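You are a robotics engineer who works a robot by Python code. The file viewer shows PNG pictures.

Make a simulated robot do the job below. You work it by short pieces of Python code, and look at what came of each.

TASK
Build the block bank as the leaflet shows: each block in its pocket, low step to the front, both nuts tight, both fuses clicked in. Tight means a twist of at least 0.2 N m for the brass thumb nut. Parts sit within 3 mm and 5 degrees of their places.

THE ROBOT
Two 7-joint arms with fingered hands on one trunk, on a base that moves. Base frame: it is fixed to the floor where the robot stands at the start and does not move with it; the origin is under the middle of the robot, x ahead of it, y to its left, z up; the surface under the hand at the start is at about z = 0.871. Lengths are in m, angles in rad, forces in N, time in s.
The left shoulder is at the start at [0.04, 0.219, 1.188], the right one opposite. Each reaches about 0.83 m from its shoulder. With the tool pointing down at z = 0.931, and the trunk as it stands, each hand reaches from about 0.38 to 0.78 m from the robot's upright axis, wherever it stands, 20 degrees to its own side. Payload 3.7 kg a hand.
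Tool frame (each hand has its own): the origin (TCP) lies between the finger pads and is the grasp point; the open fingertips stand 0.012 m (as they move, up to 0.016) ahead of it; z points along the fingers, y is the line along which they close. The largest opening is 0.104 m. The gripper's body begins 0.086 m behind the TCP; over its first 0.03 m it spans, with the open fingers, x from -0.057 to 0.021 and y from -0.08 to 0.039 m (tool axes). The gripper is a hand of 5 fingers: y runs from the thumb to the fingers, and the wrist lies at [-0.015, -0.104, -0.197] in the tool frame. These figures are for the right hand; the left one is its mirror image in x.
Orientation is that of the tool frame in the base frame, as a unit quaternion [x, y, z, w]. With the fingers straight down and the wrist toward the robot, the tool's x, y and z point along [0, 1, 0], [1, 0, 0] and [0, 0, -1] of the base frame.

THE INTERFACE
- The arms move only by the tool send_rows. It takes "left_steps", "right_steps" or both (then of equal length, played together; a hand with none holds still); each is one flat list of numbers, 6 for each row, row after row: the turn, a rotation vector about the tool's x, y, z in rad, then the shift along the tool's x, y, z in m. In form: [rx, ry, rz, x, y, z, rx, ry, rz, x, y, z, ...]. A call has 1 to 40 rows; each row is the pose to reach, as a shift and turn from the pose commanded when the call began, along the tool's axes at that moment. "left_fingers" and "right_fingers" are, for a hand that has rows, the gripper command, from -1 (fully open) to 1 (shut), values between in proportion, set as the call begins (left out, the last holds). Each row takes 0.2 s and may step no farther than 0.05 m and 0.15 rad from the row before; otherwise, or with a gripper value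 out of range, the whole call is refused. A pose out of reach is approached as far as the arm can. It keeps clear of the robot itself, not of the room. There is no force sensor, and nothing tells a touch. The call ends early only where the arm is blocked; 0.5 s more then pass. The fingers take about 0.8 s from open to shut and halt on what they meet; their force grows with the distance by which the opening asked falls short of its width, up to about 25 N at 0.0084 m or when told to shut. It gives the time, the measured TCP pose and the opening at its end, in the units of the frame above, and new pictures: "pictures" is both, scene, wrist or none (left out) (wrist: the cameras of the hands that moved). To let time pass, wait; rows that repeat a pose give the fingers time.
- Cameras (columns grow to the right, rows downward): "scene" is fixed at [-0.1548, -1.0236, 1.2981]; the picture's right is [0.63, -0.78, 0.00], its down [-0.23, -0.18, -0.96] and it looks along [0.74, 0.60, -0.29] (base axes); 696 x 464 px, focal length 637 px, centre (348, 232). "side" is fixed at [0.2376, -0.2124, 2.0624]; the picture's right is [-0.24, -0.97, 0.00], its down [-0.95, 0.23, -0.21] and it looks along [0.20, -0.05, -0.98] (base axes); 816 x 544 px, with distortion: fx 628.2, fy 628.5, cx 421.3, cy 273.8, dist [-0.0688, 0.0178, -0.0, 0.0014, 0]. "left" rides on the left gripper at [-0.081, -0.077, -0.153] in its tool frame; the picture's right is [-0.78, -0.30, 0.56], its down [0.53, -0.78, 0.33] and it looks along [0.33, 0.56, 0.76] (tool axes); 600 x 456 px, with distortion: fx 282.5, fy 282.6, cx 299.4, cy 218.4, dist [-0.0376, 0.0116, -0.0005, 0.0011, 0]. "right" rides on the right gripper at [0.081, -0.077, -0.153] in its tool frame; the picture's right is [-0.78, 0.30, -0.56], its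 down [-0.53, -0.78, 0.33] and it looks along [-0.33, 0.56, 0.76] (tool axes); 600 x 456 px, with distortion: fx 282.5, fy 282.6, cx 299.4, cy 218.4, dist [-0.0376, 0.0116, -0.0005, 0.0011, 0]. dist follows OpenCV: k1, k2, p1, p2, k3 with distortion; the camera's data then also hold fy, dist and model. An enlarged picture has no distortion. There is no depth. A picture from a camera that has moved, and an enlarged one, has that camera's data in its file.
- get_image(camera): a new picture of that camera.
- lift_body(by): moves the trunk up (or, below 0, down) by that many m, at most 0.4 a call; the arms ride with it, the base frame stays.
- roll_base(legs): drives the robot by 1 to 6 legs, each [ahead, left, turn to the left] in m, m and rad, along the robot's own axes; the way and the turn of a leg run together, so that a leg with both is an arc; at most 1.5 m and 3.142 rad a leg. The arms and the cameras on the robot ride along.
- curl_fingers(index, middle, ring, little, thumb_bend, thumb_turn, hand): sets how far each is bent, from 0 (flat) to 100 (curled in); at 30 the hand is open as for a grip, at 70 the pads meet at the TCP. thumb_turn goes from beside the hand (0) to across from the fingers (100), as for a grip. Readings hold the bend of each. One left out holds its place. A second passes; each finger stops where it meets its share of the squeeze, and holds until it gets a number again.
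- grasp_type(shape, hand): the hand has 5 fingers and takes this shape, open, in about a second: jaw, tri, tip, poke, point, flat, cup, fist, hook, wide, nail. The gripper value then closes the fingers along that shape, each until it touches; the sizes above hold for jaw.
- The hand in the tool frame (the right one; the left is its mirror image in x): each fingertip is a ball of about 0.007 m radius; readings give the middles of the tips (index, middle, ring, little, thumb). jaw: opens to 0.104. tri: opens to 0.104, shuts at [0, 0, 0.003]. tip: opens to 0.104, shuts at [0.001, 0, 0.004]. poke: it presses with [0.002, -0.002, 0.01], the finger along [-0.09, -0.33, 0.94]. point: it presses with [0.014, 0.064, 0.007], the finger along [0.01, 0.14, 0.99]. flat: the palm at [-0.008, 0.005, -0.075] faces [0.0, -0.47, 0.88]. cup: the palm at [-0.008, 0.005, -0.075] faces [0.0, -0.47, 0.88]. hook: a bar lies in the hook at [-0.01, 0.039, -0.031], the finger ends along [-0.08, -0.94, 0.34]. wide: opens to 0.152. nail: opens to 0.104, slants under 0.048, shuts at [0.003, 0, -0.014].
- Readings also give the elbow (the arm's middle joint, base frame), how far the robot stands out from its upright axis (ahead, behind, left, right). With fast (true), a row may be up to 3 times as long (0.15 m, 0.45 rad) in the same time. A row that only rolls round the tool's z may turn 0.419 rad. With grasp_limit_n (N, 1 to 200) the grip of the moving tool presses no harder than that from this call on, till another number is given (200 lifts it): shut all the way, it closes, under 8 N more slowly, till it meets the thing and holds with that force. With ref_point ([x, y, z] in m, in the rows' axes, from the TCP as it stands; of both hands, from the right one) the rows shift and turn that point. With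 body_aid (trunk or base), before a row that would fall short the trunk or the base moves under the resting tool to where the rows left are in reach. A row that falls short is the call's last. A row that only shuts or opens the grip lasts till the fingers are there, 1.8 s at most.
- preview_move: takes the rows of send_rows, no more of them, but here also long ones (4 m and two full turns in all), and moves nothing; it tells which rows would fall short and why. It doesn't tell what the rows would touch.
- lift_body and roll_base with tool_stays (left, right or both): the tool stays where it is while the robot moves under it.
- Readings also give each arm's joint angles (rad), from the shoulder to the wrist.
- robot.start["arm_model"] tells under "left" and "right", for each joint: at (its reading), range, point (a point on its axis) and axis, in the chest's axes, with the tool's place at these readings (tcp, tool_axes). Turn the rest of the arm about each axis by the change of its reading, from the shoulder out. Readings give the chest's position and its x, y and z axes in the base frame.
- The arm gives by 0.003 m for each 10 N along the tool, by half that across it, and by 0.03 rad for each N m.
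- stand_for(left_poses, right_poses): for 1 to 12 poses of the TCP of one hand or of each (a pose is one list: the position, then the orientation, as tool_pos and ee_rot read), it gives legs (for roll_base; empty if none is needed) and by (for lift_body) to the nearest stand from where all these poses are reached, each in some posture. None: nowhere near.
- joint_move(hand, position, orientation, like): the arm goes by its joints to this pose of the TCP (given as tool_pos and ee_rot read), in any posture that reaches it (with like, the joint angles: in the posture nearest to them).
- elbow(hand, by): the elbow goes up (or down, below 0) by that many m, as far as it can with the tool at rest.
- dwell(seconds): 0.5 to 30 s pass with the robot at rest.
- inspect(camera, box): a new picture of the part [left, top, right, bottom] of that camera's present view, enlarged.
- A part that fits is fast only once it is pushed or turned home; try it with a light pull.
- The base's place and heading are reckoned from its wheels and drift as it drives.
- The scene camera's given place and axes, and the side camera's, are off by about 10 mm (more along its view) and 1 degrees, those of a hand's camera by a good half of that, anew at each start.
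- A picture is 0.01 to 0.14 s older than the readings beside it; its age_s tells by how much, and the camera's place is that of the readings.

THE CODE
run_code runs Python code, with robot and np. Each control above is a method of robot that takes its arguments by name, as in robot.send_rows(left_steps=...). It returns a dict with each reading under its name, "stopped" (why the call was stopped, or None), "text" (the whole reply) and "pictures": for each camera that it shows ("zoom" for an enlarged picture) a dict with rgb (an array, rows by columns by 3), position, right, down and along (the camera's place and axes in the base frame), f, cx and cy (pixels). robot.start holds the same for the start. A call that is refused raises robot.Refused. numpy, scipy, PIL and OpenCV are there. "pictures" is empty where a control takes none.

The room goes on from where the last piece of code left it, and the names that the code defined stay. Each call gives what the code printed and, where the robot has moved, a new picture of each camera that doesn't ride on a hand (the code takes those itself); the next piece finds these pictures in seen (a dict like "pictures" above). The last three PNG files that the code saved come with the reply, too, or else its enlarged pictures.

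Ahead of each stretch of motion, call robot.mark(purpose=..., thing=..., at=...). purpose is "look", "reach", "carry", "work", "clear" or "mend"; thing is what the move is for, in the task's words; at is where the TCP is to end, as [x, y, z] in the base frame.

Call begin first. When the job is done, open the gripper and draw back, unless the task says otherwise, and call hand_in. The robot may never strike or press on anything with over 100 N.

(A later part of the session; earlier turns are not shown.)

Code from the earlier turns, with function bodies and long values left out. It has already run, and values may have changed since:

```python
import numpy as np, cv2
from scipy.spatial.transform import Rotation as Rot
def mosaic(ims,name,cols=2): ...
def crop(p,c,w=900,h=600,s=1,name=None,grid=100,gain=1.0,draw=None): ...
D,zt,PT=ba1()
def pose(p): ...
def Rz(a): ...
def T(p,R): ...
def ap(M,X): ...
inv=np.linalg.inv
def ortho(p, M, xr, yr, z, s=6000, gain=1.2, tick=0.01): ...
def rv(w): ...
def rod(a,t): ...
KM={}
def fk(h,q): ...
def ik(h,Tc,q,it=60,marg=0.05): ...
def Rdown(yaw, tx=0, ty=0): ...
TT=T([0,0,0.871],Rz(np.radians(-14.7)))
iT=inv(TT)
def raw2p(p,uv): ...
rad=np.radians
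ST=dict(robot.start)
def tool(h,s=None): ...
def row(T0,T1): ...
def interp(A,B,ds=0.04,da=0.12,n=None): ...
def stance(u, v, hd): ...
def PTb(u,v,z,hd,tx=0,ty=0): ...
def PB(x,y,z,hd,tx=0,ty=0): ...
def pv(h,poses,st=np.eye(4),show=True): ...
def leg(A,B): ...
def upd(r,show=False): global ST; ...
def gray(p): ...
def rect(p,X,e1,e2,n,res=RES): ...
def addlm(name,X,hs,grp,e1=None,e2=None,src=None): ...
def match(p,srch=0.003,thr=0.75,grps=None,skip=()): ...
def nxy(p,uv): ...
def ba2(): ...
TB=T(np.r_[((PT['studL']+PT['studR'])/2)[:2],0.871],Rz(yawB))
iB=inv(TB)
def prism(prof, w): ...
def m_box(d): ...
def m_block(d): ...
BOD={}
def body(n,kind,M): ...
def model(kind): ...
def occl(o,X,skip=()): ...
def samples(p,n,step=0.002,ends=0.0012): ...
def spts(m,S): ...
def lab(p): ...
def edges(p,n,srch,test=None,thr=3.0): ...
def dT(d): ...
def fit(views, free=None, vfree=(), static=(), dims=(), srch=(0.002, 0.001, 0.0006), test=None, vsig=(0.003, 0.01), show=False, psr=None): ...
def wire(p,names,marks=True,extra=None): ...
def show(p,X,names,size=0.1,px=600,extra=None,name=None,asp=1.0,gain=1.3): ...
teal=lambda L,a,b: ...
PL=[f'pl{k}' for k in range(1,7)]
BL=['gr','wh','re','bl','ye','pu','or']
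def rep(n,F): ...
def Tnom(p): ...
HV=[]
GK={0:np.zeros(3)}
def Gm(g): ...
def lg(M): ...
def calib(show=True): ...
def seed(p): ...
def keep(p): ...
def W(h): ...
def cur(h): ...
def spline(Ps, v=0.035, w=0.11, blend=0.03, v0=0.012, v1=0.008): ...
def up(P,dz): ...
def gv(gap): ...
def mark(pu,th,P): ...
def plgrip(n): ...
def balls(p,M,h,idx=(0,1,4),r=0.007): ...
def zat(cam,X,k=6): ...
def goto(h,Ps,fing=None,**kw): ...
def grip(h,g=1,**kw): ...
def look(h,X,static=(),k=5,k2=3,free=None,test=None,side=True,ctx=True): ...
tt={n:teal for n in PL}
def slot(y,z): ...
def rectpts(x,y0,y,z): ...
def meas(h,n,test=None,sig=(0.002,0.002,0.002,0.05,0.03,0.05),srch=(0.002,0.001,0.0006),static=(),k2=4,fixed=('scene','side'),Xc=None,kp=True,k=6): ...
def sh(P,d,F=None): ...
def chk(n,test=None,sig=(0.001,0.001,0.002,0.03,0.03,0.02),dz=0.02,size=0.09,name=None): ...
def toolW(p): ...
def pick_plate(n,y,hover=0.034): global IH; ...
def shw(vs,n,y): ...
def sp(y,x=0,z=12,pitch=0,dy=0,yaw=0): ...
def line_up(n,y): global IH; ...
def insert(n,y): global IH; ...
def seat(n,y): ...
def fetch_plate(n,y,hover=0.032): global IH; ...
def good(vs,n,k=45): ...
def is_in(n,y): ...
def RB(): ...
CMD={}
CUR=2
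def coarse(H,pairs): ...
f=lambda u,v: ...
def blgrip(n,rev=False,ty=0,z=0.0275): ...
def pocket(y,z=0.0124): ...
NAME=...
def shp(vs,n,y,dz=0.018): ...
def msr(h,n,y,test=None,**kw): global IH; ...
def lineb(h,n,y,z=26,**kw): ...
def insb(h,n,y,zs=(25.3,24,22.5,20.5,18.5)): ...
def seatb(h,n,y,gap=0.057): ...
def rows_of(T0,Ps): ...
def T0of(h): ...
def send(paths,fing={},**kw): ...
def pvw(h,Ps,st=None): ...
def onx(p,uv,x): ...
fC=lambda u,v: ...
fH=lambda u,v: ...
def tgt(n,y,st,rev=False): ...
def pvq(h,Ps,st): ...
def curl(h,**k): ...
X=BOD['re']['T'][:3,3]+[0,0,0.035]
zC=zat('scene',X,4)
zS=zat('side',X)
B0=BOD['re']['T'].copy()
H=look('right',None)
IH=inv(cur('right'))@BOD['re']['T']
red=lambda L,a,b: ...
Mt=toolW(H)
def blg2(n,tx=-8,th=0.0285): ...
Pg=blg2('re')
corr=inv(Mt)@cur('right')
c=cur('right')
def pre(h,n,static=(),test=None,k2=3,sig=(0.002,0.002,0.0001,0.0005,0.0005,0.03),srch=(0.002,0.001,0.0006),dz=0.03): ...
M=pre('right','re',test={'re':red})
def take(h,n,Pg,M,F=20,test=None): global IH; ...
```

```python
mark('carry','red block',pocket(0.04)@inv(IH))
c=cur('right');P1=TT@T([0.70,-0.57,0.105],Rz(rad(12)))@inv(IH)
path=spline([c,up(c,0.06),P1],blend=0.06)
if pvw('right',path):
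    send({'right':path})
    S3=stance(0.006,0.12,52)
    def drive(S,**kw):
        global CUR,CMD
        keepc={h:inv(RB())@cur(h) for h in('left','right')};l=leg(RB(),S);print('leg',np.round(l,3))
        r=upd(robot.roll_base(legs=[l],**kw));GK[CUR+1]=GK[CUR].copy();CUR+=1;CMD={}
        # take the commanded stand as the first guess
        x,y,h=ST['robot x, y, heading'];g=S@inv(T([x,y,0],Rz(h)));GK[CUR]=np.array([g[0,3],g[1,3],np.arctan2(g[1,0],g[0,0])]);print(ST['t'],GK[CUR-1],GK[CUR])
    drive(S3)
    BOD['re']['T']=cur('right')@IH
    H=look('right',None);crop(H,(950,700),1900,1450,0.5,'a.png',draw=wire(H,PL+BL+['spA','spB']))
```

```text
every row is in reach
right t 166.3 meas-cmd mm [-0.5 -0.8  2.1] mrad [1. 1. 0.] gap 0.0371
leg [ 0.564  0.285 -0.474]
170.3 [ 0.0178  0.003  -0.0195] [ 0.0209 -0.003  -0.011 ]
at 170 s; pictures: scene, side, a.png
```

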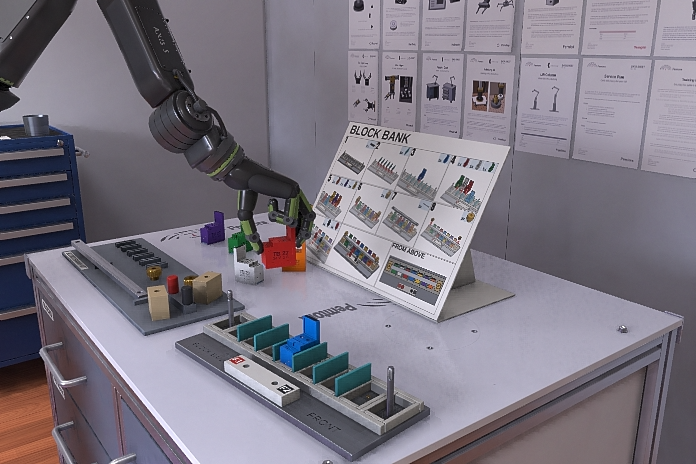

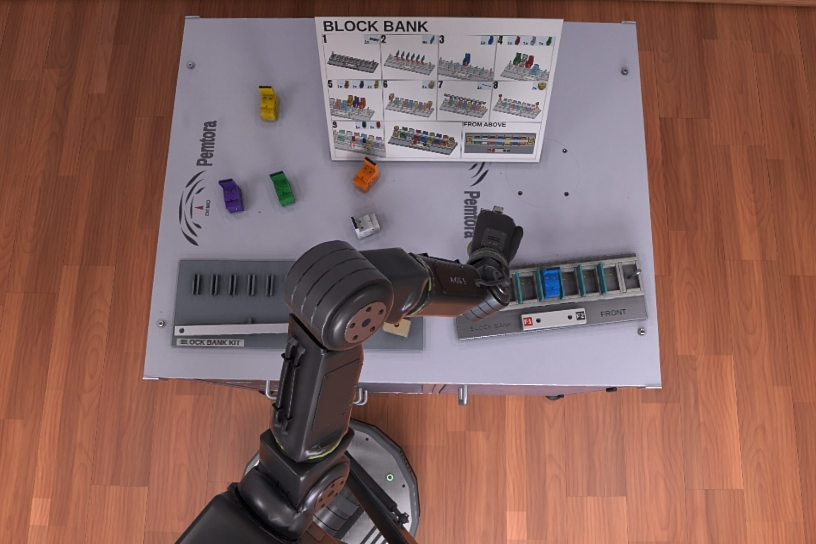

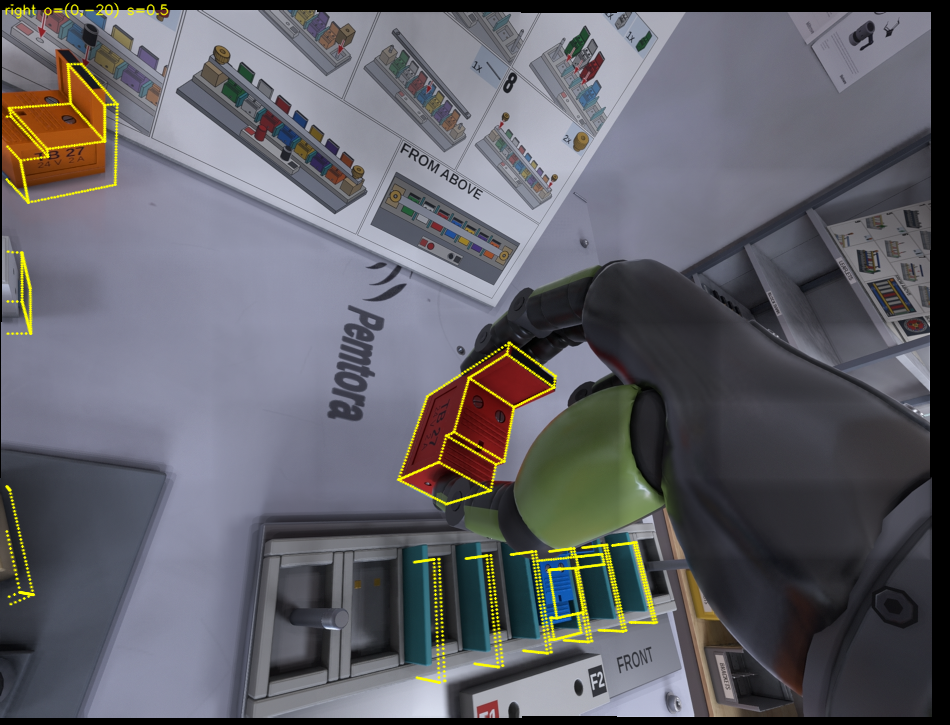

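```python
f=lambda u,v:np.array([u/0.5,v/0.5-20])
coarse(H,[(PT['studL'],f(340,617)),(PT['t1'],f(461,350)),(PT['t3'],f(584,243)),(PT['hF1'],f(530,710)),(ap(TB,[-0.0652,-0.03,0.0264]),f(578,688))])
fit([H],vfree=[H],static=PL,srch=(0.004,0.002,0.001,0.0006),show=True,test=tt,vsig=(0.005,0.01));keep(H)
print('stand',ap(iT,RB()[:3,3]),np.degrees(lg(iT@RB())[5]),ST['right_joint angles'],ST['right_elbow'])
BOD['re']['T']=toolW(H)@IH;X=BOD['re']['T'][:3,3]+[0,0,0.03];zC=zat('scene',X)
fit([H,zC],{'re':[0.002,0.002,0.002,0.05,0.05,0.05]},show=True,test={'re':red});rep('re',toolW(H))
IH=inv(cur('right'))@BOD['re']['T']
c=cur('right');Ph=sp(0.04,0,31)@inv(IH);b=up(Ph,0.055)
path=spline([c,b,Ph],blend=0.03)
if pvw('right',path):
    send({'right':path});print(ST['right_joint angles'],ST['right_elbow'],ST['right_fingertips'])
    vs=msr('right','re',0.04,dict(tt,re=red),srch=(0.004,0.002,0.001,0.0006))
```

```text
coarse [ 0.0127 -0.0024 -0.0166] [  20.4   -8.2    4.3   -2.9 -111.1  125.1  -22.8  -10.3    8.5  -13.3]
right/pl1:76/81 right/pl2:61/65 right/pl3:38/41 right/pl4:53/59 right/pl5:70/77 right/pl6:68/77
right marks 53 med mm 0.09
dL [ 0.0035 -0.0003 -0.0032 -0.0016  0.0052  0.0093] dR [-0.0041 -0.0001  0.0021 -0.0045 -0.0032 -0.0005] G [ 0.0119 -0.0085 -0.0119]
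[[-0.31  0.27  1.46  0.37 -0.33  0.31]
 [-0.99  0.77  0.53 -0.98  0.97  1.28]
 [-0.38 -0.3   0.34 -0.84 -0.52  0.2 ]
 [-0.19  0.21 -0.8  -0.18  0.59 -1.6 ]
 [ 0.29 -0.12  0.1  -0.63 -1.23  0.77]
 [ 0.    0.   -0.68 -1.31  0.32 -0.  ]]
stand [-0.0011  0.1124 -0.871 ] 51.9505528443638 [-0.269, 2.548, -1.698, 2.098, 2.033, 0.674, 0.885] [0.3564, -0.144, 1.4326]
right/re:153/176 scene/re:148/171
re [ 0.92 -4.76 34.87] [-179.08   -6.32   90.16]
every row is in reach
right t 172.3 meas-cmd mm [ 0.5 -0.3  0.6] mrad [ 3. -0. -6.] gap 0.0372
[0.084, 2.149, -2.199, 1.712, 1.642, 1.065, 0.721] [0.3327, -0.2633, 1.3468] [[0.0096, 0.0261, 0.0038], [-0.009, 0.0253, 0.0039], [-0.0249, -0.0053, -0.0649], [-0.0371, -0.0055, -0.071], [-0.0005, -0.0287, 0.003]]
right/pl1:61/70 right/pl2:31/43 right/pl3:5/9 right/pl4:1/2 right/pl5:68/91 right/pl6:71/82
right marks 41 med mm 0.04
right/re:126/134 scene/re:126/132 side/re:47/69
re [-0.13 40.02 31.18] [ 0.25  0.2  -0.2 ]
re [ 0.86 -4.86 34.82] [-178.97   -6.39   90.01]
at 172 s; pictures: scene, side, a.png
```

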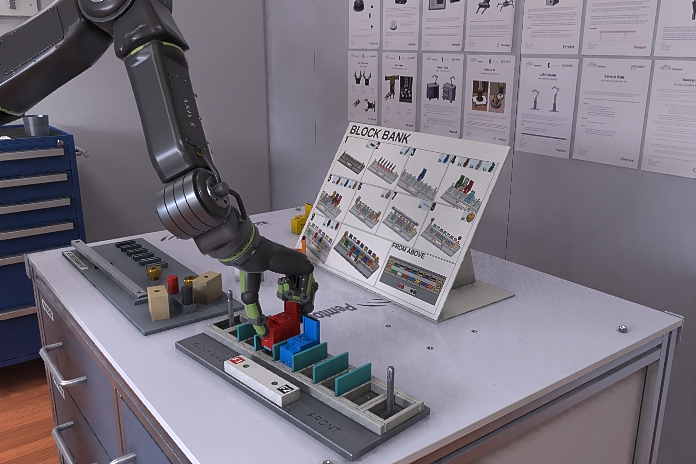

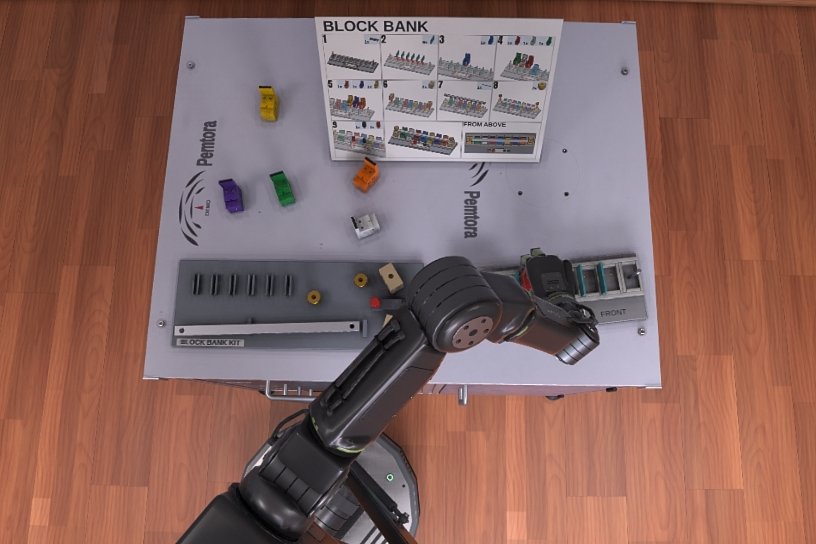

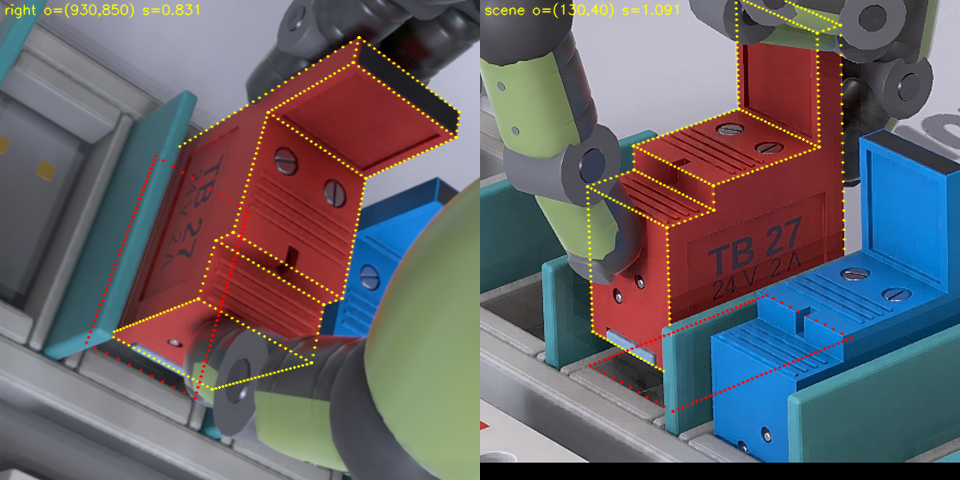

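```python
TEST=dict(tt,re=red)
def insb(h,n,y,zs=(25.3,24,22.5,20.5,18.5)):
    send({h:[sp(y,-0.1,z)@inv(IH) for z in zs]});return msr(h,n,y,TEST,srch=(0.004,0.002,0.001,0.0006),sig=(0.002,0.002,0.004,0.05,0.06,0.05))
vs=insb('right','re',0.04,(28.5,26,24,22.3,20.5,18.5))
X=ap(TB,[0.02,0.013,0.078]);show(zat('scene',X,8),X,['bl'],0.07,px=600,name='b.png',gain=1.6)
```

```text
right t 173.8 meas-cmd mm [-0.8 -1.3  0.3] mrad [ 3.  2. -1.] gap 0.0372
right/pl1:63/75 right/pl2:35/47 right/pl4:3/3 right/pl5:77/92 right/pl6:76/82
right marks 38 med mm 0.04
right/re:114/121 scene/re:99/112 side/re:34/41
re [-0.63 39.41 18.71] [-0.07 -0.05  0.36]
re [ 0.82 -4.96 34.89] [-178.95   -6.44   89.97]
at 174 s; pictures: scene, side, a.png, b.png
```

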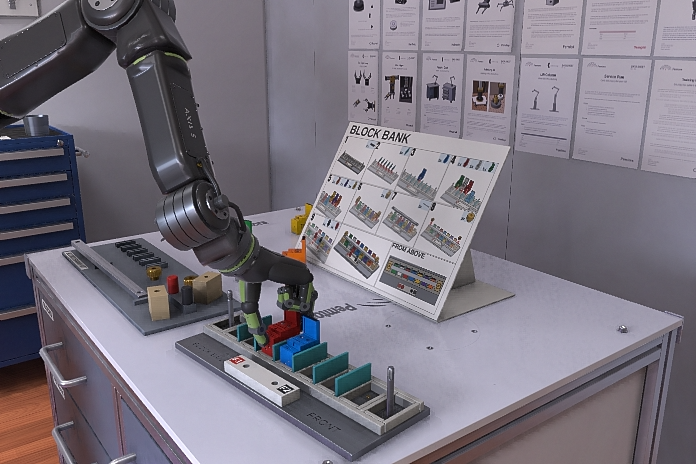

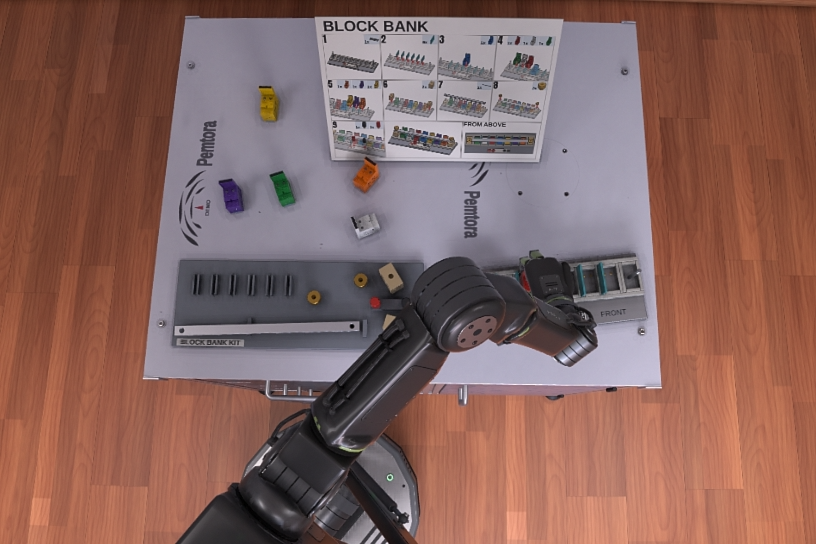

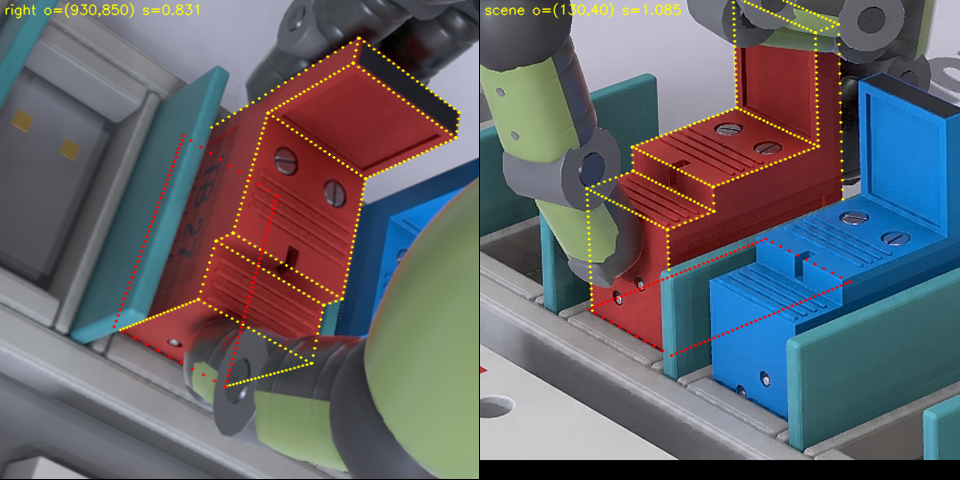

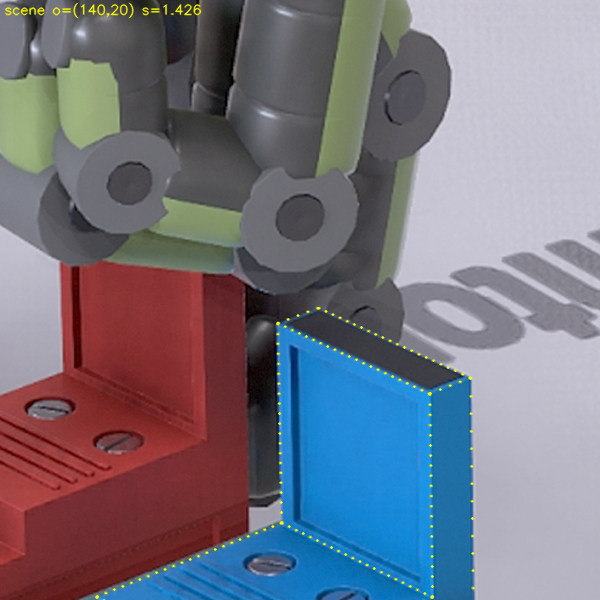

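```python
def seatb(h,n,y,gap=0.058,zt=12.4):
    dz=ap(iB,BOD[n]['T'][:3,3])[2]*1000-zt;c=cur(h);M=iB@BOD[n]['T'];dx,dy=-M[0,3]*500,(y-M[1,3])*500
    send({h:[sh(c,(dx*.5,dy*.5,-dz*0.55)),sh(c,(dx,dy,-dz))]})
    mark('clear',NAME[n],up(cur(h),0.06));grip(h,gv(gap));BOD[n]['T']=pocket(y,0.0123)
seatb('right','re',0.04,zt=12.8)
calib(False)
def topick(n,Pg,via=None):
    c=cur('right');a=up(c,0.062);b=up(Pg,0.068)
    return spline([c,a]+(via or [])+[b,up(Pg,0.02)],blend=0.04,w=0.125)
Pg=blg2('wh');path=topick('wh',Pg);print(len(path));ok=pvw('right',path)
def tgt2(n,y):
    Pg=blg2(n);I=inv(Pg)@BOD[n]['T'];Pp=pocket(y)@inv(I)
    return [up(Pg,0.07),Pg,up(Pg,0.09),up(Pp,0.075),Pp,up(Pp,0.065)]
c=up(cur('right'),0.06)
for seq in [[('wh',0.08),('gr',0.12)],[('gr',0.12)],[('ye',-0.04)],[('pu',-0.08)],[('or',-0.12)]]:
    print(seq,pvq('right',[c]+sum([tgt2(*s) for s in seq],[]),RB()))
```

```text
right t 174.5 meas-cmd mm [-0.9 -1.1 -1.2] mrad [ 3.  2. -1.] gap 0.0372
right t 175.8 meas-cmd mm [-0.8 -0.8 -1.2] mrad [ 3. -4. -1.] gap 0.0589
20
every row is in reach
[('wh', 0.08), ('gr', 0.12)] row 8, 10, 11 (row 8: joint 2, 5; short by 0.025 
[('gr', 0.12)] row 5, 6, 7 (row 5: joint 2; short by 0.153 
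[('ye', -0.04)] row 5, 6, 7 (row 5: joint 2, 5; short by 0.117 
[('pu', -0.08)] row 2, 3, 4, 5, 6, 7 (row 2: joint 2, 5; short by 0.233 
[('or', -0.12)] row 2, 3, 4, 5 (row 2: joint 2, 5; short by 0.136
at 176 s; pictures: scene, side
```

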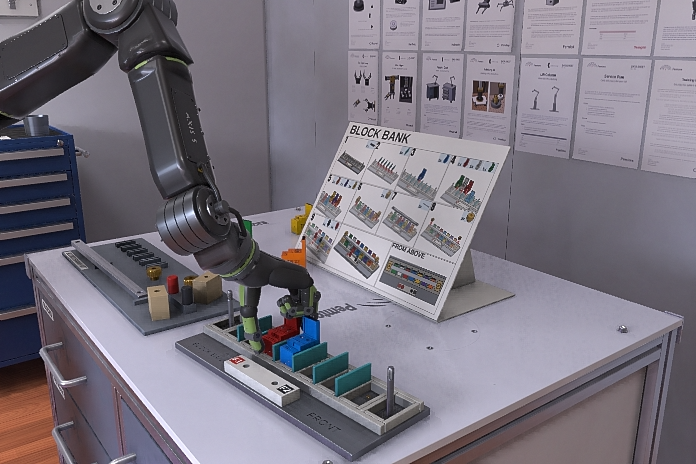

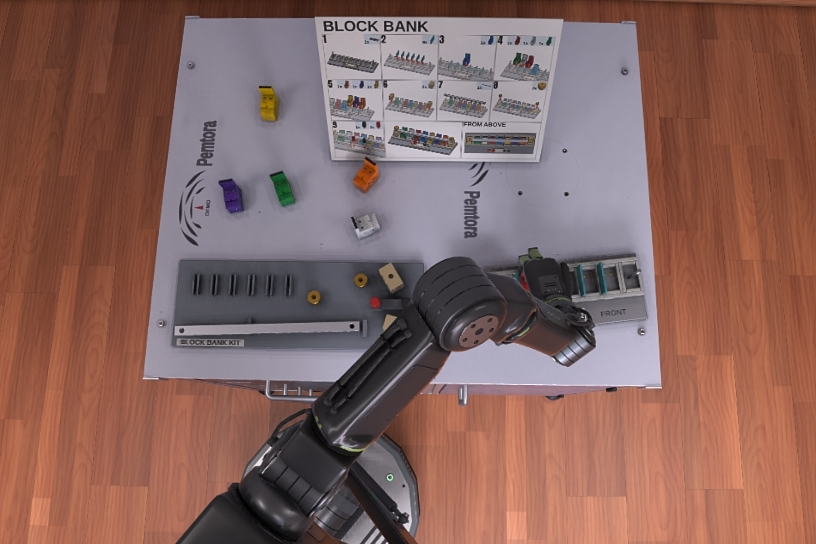

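```python
mark('reach','white block',Pg);send({'right':path});print(ST['right_joint angles'],ST['right_elbow'])
M=pre('right','wh');mosaic(chk('re',{'re':red},dz=0.04,size=0.12),'b.png')
```

```text
right t 180.4 meas-cmd mm [ 0.5 -2.2 -0.9] mrad [-4.  7. -1.] gap 0.059
[-0.609, 2.091, -0.805, 1.201, 0.499, 1.374, 0.625] [0.4311, -0.1946, 1.2995]
scene/wh:200/241 side/wh:10/29
part moved [-0.1601  0.3847  0.0818  0.04   -0.0101  2.797 ]
right/wh:152/216
right marks 2 med mm 0.26
tool vs cmd [-0.7302  0.1337  0.2584  3.6875  3.8917  3.099 ]
scene/re:134/142 side/re:92/134
re [-0.33 40.15 12.13] [0.07 0.09 0.7 ]
at 180 s; pictures: scene, side, a.png, b.png
```

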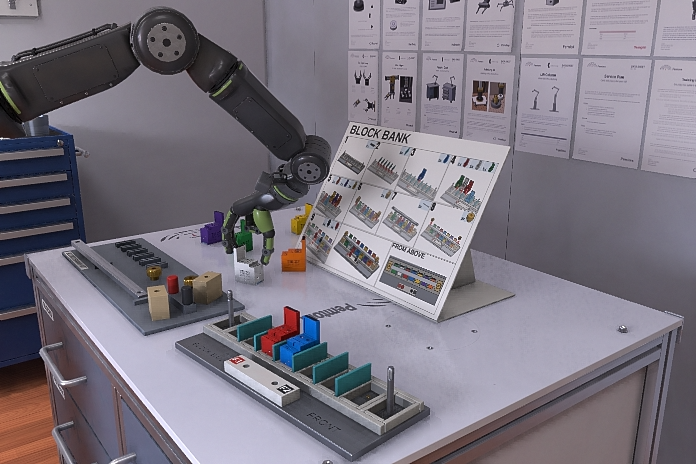

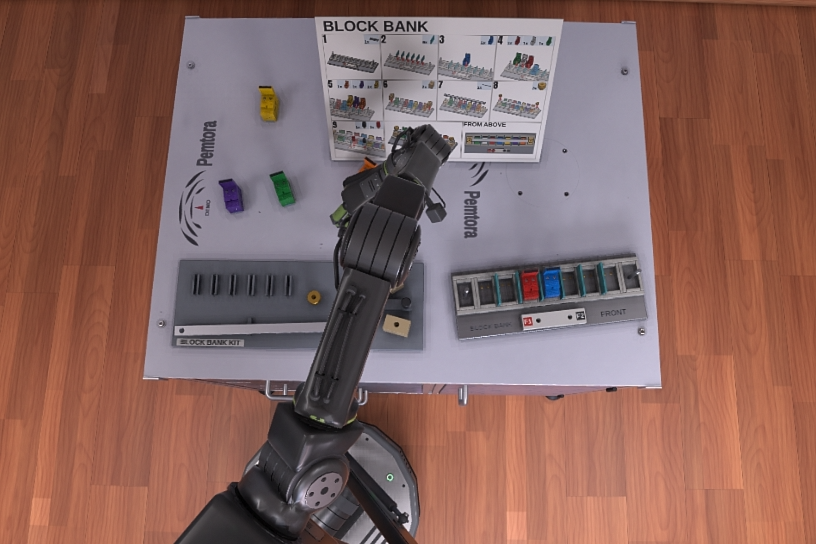

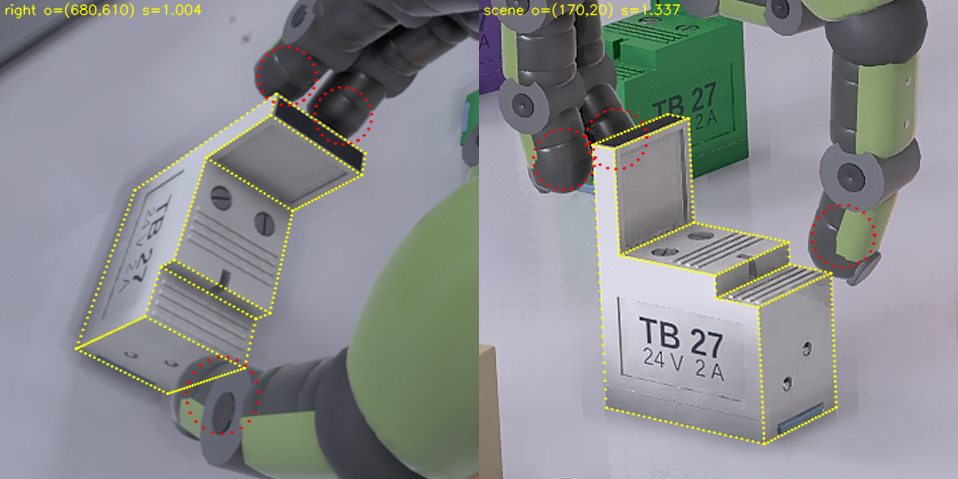

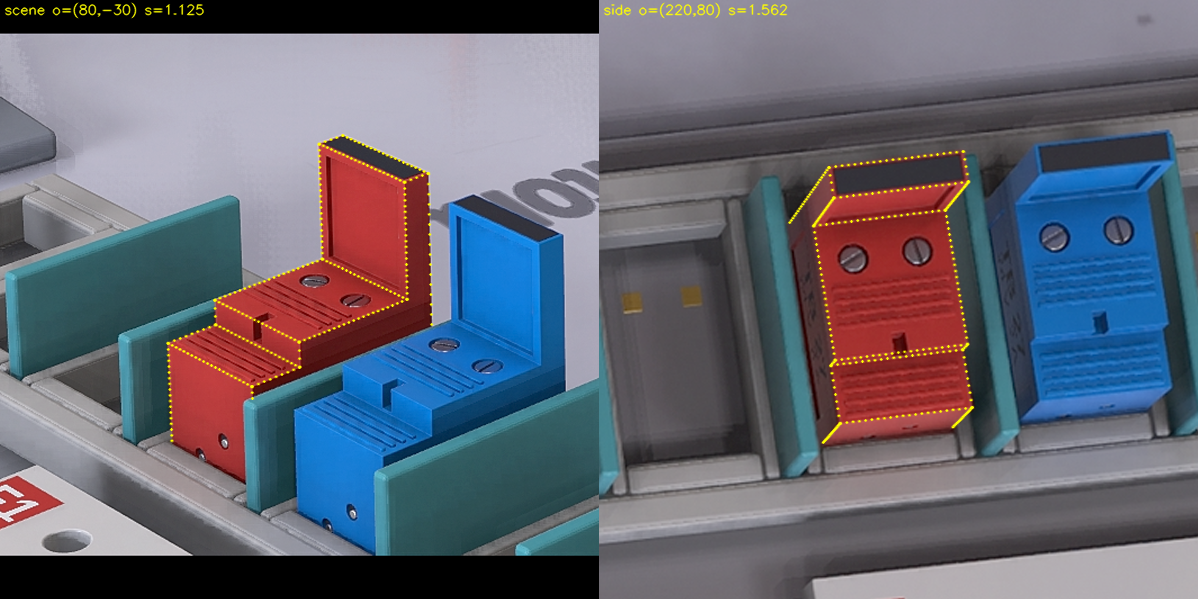

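```python
take('right','wh',blg2('wh'),M)
def carry(h,n,y,via=None,hov=31,lift=0.09,w=0.125):
    mark('carry',NAME[n],pocket(y)@inv(IH))
    c=cur(h);Ph=sp(y,0,hov)@inv(IH);b=sp(y,0,lift*1000)@inv(IH);a=up(c,lift-0.005)
    V=[] if via is None else [T(np.r_[ap(TT,[u,v,0])[:2],b[2,3]],interp(a,b,n=20)[int(t*20)-1][:3,:3]) for u,v,t in via]
    path=spline([c,a]+V+[b,Ph],blend=0.04,w=w)
    if not pvw(h,path): return None
    send({h:path});print(ST[h+'_joint angles'])
    return msr(h,n,y,TEST,srch=(0.004,0.002,0.001,0.0006))
vs=carry('right','wh',0.08)
```

```text
right t 181.2 meas-cmd mm [ 1.  -1.2 -0.1] mrad [-4.  7. -4.] gap 0.059
right t 182.7 meas-cmd mm [ 1.  -1.2 -0. ] mrad [-4.  5. -4.] gap 0.0377
[[0.0092, 0.0255, 0.0037], [-0.009, 0.0252, 0.0039], [-0.0249, -0.0065, -0.0605], [-0.036, -0.0083, -0.0658], [0.0002, -0.0302, 0.0032]]
scene/wh:188/234 side/wh:11/62
part moved [  0.7214  -1.6188  -0.2551   0.6426 -16.6247 -16.8846]
right/wh:156/218
right marks 1 med mm 0.4
wh [-0.09 -4.78 36.41] [179.62  -6.61  90.84]
every row is in reach
right t 187.4 meas-cmd mm [-0.8 -0.9 -0.2] mrad [-6.  4.  3.] gap 0.0367
[0.127, 2.244, -2.131, 1.854, 1.618, 0.97, 0.63]
right/pl1:64/79 right/pl2:60/70 right/pl3:28/32 right/pl4:6/7 right/pl5:3/4 right/pl6:57/89
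right marks 42 med mm 0.05
right/wh:181/207 scene/wh:136/168 side/wh:52/72
wh [-1.53 79.06 32.06] [-0.4   0.34  1.46]
wh [ 0.32 -5.38 35.92] [179.58  -6.62  89.57]
at 187 s; pictures: scene, side, a.png
```

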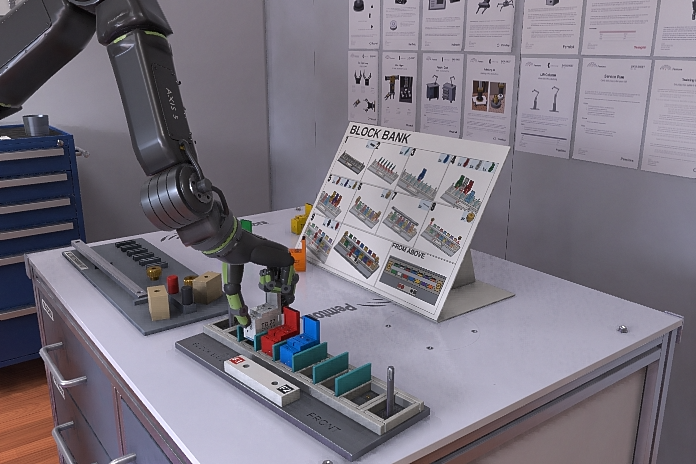

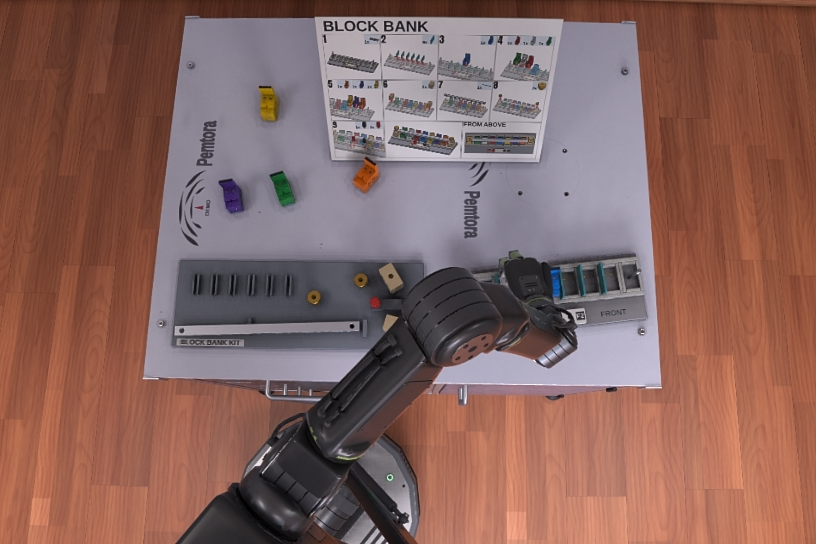

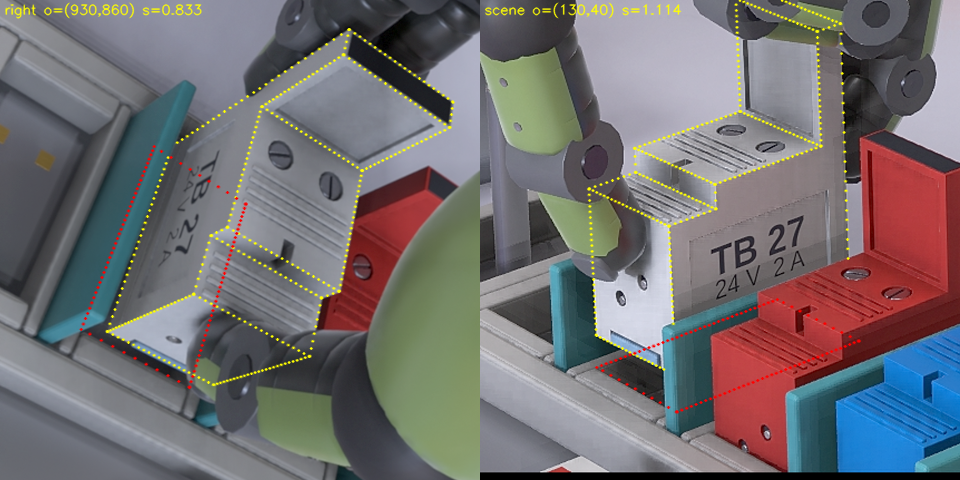

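```python
def lineb(h,n,y,z=26):
    send({h:interp(cur(h),sp(y,-0.1,z)@inv(IH),n=3)});return msr(h,n,y,TEST)
def err(n,y):
    M=iB@BOD[n]['T'];return np.r_[(M[:3,3]-[0,y,0])*1000,Rot.from_matrix(M[:3,:3]).as_euler('xyz',degrees=True)]
vs=lineb('right','wh',0.08);e=err('wh',0.08)
if good(vs,'wh') and np.abs(e[:2]).max()<1.3 and np.abs(e[3:]).max()<1.5: vs=insb('right','wh',0.08)
```

```text
right t 188.3 meas-cmd mm [ 0.2 -2.2 -0.3] mrad [-2.  2. -3.] gap 0.0369
right/pl1:38/50 right/pl2:59/72 right/pl3:30/33 right/pl4:1/3 right/pl6:61/89
right marks 40 med mm 0.06
right/wh:125/173 scene/wh:135/173 side/wh:62/72
wh [-0.13 80.55 25.45] [ 1.04 -0.25 -1.07]
wh [ 1.17 -5.51 36.05] [-179.64   -6.44   90.39]
right t 189.6 meas-cmd mm [-0.5 -1.5 -0.3] mrad [ 7.  0. -1.] gap 0.037
right/pl1:33/43 right/pl2:65/74 right/pl3:31/34 right/pl5:4/4 right/pl6:72/91
right marks 40 med mm 0.06
right/wh:133/161 scene/wh:116/157 side/wh:43/59
wh [ 0.01 80.43 19.28] [ 0.3  -0.39 -0.41]
wh [ 1.21 -5.42 35.78] [-179.77   -6.25   90.81]
at 190 s; pictures: scene, side, a.png
```

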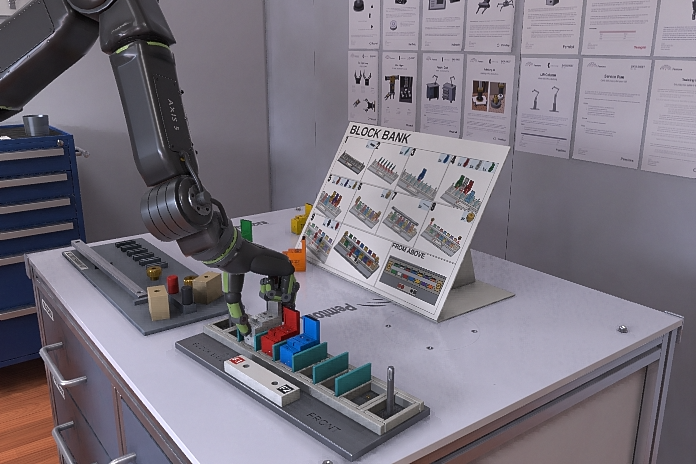

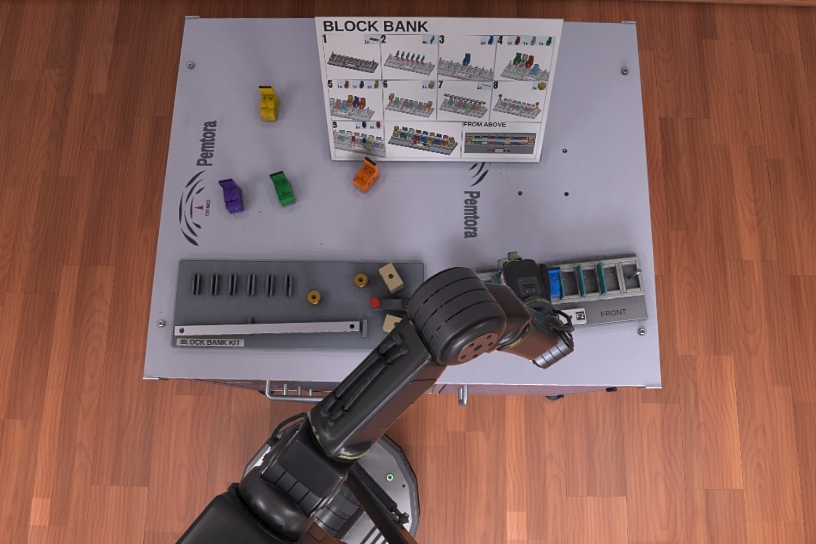

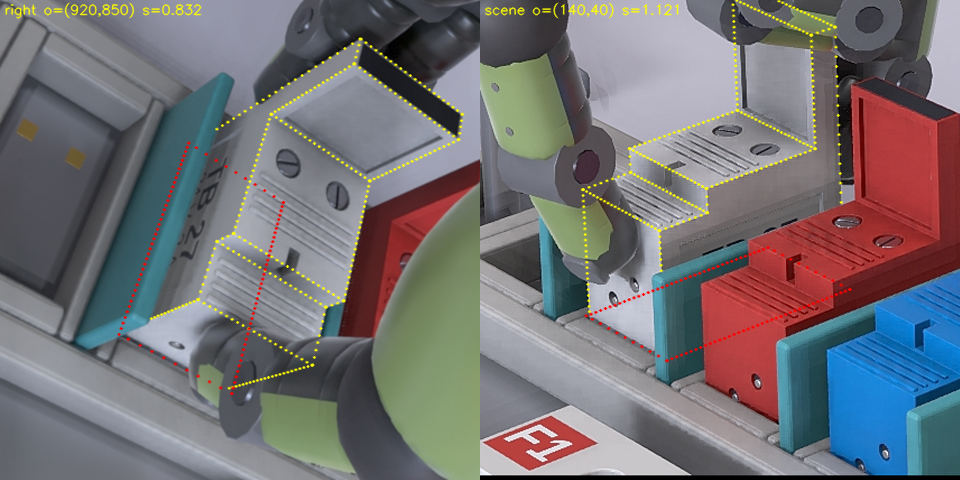

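```python
seatb('right','wh',0.08,zt=12.8)
def vias(a,b,via,z):
    return [T(np.r_[ap(TT,[u,v,0])[:2],z],interp(a,b,n=20)[int(t*20)-1][:3,:3]@rv([0,0,-rad(dy)])) for u,v,t,dy in via]
def trial(n,y,via,tx=-8):
    Pg=blg2(n,tx);I=inv(Pg)@BOD[n]['T'];Pp=pocket(y)@inv(I);a=up(cur('right'),0.062);b=up(Pg,0.07);z=a[2,3]
    go=[a]+vias(a,b,via,z)+[b,Pg];a2=up(Pg,0.085);b2=up(Pp,0.078)
    back=[a2]+vias(b2,a2,via,a2[2,3])[::-1]+[b2,Pp,up(Pp,0.06)]
    return pvq('right',go+back,RB())
for via in [[],[(0.62,-0.15,0.4,0)],[(0.62,-0.2,0.3,0),(0.68,-0.03,0.7,0)],[(0.6,-0.12,0.4,25)],[(0.62,-0.2,0.3,15),(0.66,-0.03,0.7,20)]]:
    print(via,[(n,trial(n,y,via)) for n,y in [('gr',0.12),('ye',-0.04),('pu',-0.08),('or',-0.12)]])
```

```text
right t 190.2 meas-cmd mm [-1.6 -1.9 -0.6] mrad [ 7.  0. -1.] gap 0.037
right t 191.5 meas-cmd mm [-1.8 -1.9 -0.3] mrad [ 6.  2. -1.] gap 0.0582
[] [('gr', 'row 2, 4, 5, 6 (row 2: joint 2, 5; short by 0.036 '), ('ye', 'row 2, 3, 4 (row 2: joint 2, 5; short by 0.153 '), ('pu', 'row 2, 3, 4, 5, 6, 7 (row 2: joint 2, 5; short by 0.237 '), ('or', 'row 2, 3, 4, 5 (row 2: joint 2, 5; short by 0.139 ')]
[(0.62, -0.15, 0.4, 0)] [('gr', 'row 3, 5, 7, 8, 9 (row 3: joint 2, 5; short by 0.026 '), ('ye', 'row 3, 4, 5 (row 3: joint 2, 5; short by 0.165 '), ('pu', 'row 3, 4, 5, 6, 7, 8 (row 3: joint 2, 5; short by 0.216 '), ('or', 'row 3, 4, 5, 6 (row 3: joint 2, 5; short by 0.126 ')]
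[(0.62, -0.2, 0.3, 0), (0.68, -0.03, 0.7, 0)] [('gr', 'row 4, 6, 9, 10, 11 (row 4: joint 2, 5; short by 0.022 '), ('ye', 'row 4, 5, 6 (row 4: joint 2, 5; short by 0.245 '), ('pu', 'row 4, 5, 6, 7, 9 (row 4: joint 2, 5; short by 0.191 '), ('or', 'row 3, 4, 5, 6, 7, 8 (row 3: joint 2, 5; short by 0.087 ')]
[(0.6, -0.12, 0.4, 25)] [('gr', 'row 7, 8, 9 (row 7: joint 2; short by 0.128 '), ('ye', 'row 3, 4, 5 (row 3: joint 2, 5; short by 0.092 '), ('pu', 'row 3, 4, 5, 6, 7, 8 (row 3: joint 2, 5; short by 0.158 '), ('or', 'row 3, 4, 5, 6, 7, 8 (row 3: joint 2, 5; short by 0.095 ')]
[(0.62, -0.2, 0.3, 15), (0.66, -0.03, 0.7, 20)] [('gr', 'row 9, 10, 11 (row 9: joint 2; short by 0.096 '), ('ye', 'row 9, 10, 11 (row 9: joint 2, 5; short by 0.157 '), ('pu', 'ok'), ('or', 'row 3, 4, 5, 6, 7, 9 (row 3: joint 2, 5; short by 0.029 ')]
at 192 s; pictures: scene, side
```

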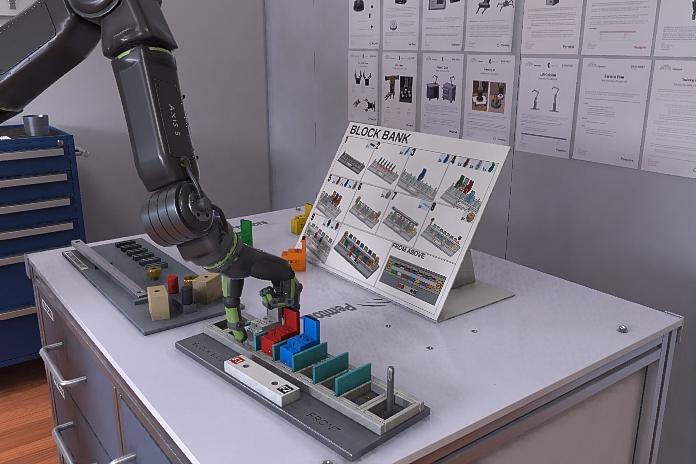

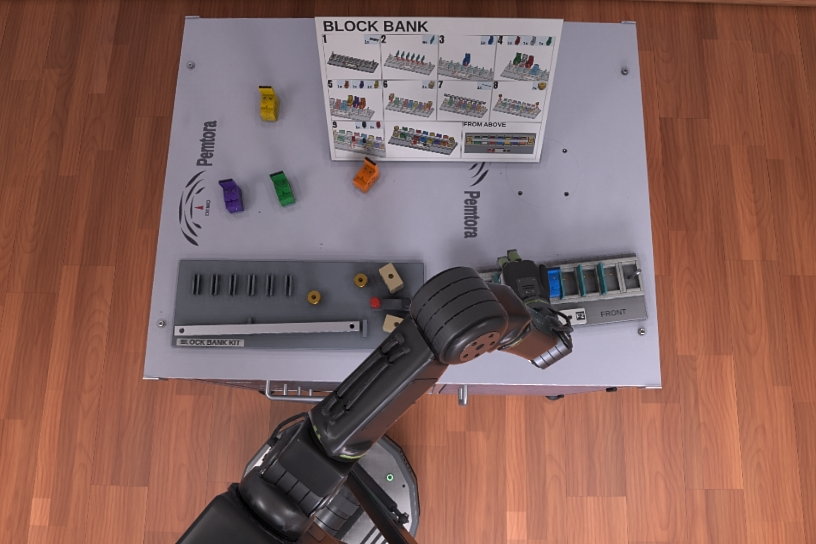

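```python
def CH(st=None):
    M=(RB() if st is None else st).copy();M[2,3]=ST['chest position'][2];return M
rng=np.random.default_rng(0)
def swivel(h,q):
    p,R,P,A=fk(h,q);s,e,w=P[1],P[3],P[5];d=(w-s)/np.linalg.norm(w-s);dn=np.array([0,0,-1.]);dn=dn-d*(d@dn);dn/=np.linalg.norm(dn)
    out=np.cross(dn,d)*(1 if h=='right' else -1);v=e-s;return np.degrees(np.arctan2(v@out,v@dn))
def sols(h,P,st=None,n=150):
    Tc=inv(CH(st))@P;rg=KM[h]['rg'];S=[]
    for k in range(n):
        q,e=ik(h,Tc,rg[:,0]+rng.random(7)*(rg[:,1]-rg[:,0]),it=40)
        if e<5e-4: S.append((swivel(h,q),q,np.minimum(q-rg[:,0],rg[:,1]-q).min()))
    return S
def summ(h,P,st=None,n=150):
    S=sols(h,P,st,n);o={}
    for sw,q,m in S: o.setdefault((int(q[5]>0),int(np.sign(q[4]))),[]).append(round(sw))
    return {k:sorted(set(int(round(x/10)*10) for x in v)) for k,v in sorted(o.items())}
print('now',swivel('right',np.array(ST['right_joint angles'])))
for n,y in [('gr',0.12),('ye',-0.04),('or',-0.12)]:
    Pg=blg2(n);I=inv(Pg)@BOD[n]['T'];print(n,summ('right',Pg));print('  pocket',summ('right',pocket(y)@inv(I)))
```

```text
now -162.45506005495142
gr {(0, -1): [-160, -150, -140, -130, -120, -70, -50, -40, -30, 170], (0, 1): [-10, 20, 40, 50, 60, 80, 90, 100, 170], (1, -1): [40, 50, 60, 80, 90, 100, 110, 140, 150], (1, 1): [-160, -110, -90, -80, -70, -50]}
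  pocket {(0, -1): [-170, -160, -150, -140, -120, -110, -100, -90, 160], (0, 1): [0, 10, 20, 30, 40, 60, 70], (1, -1): [0, 20, 70], (1, 1): [-150, -140, -130, -110, -100, -90, 160, 170, 180]}
ye {(0, -1): [-140, -120, -100, -90, -80, -70, -50, -30, -20, -10, 0, 10], (0, 1): [30, 40, 50, 60, 70, 80, 90, 100, 110, 120, 130, 140], (1, -1): [40, 50, 60, 70, 90, 110, 120, 130, 140], (1, 1): [-150, -140, -20, -10]}
  pocket {(0, -1): [-180, -170, -130, -120, -110, -100, -90, 140, 150, 160, 180], (0, 1): [-40, -20, -10, 0, 10, 20, 30, 40, 60], (1, -1): [-30, -20, -10, 0, 60], (1, 1): [-180, -170, -120, -110, -100, -90, 140, 160, 170]}
or {(0, -1): [-140, -130, -110, -100, -90, -80, -70, -60, -40, -30, -20, -10, 0, 10, 20, 30], (0, 1): [-180, -160, -150, -140, 40, 80, 100, 110, 130, 170], (1, -1): [-180, -140, 80, 100, 110, 130, 170], (1, 1): [-140, -90, -80, -30, -20, -10, 0, 10]}
  pocket {(0, -1): [-130, -120, -100, -90, -80, -70, 150], (0, 1): [-10, 0, 10, 20, 30, 40, 50, 120], (1, -1): [-20, 0, 20, 30, 40, 50, 70, 110, 120, 130], (1, 1): [-130, -120, -110, -100, -90, -80, -70, -60, 150]}
at 192 s; pictures: none, as the robot has not moved
```

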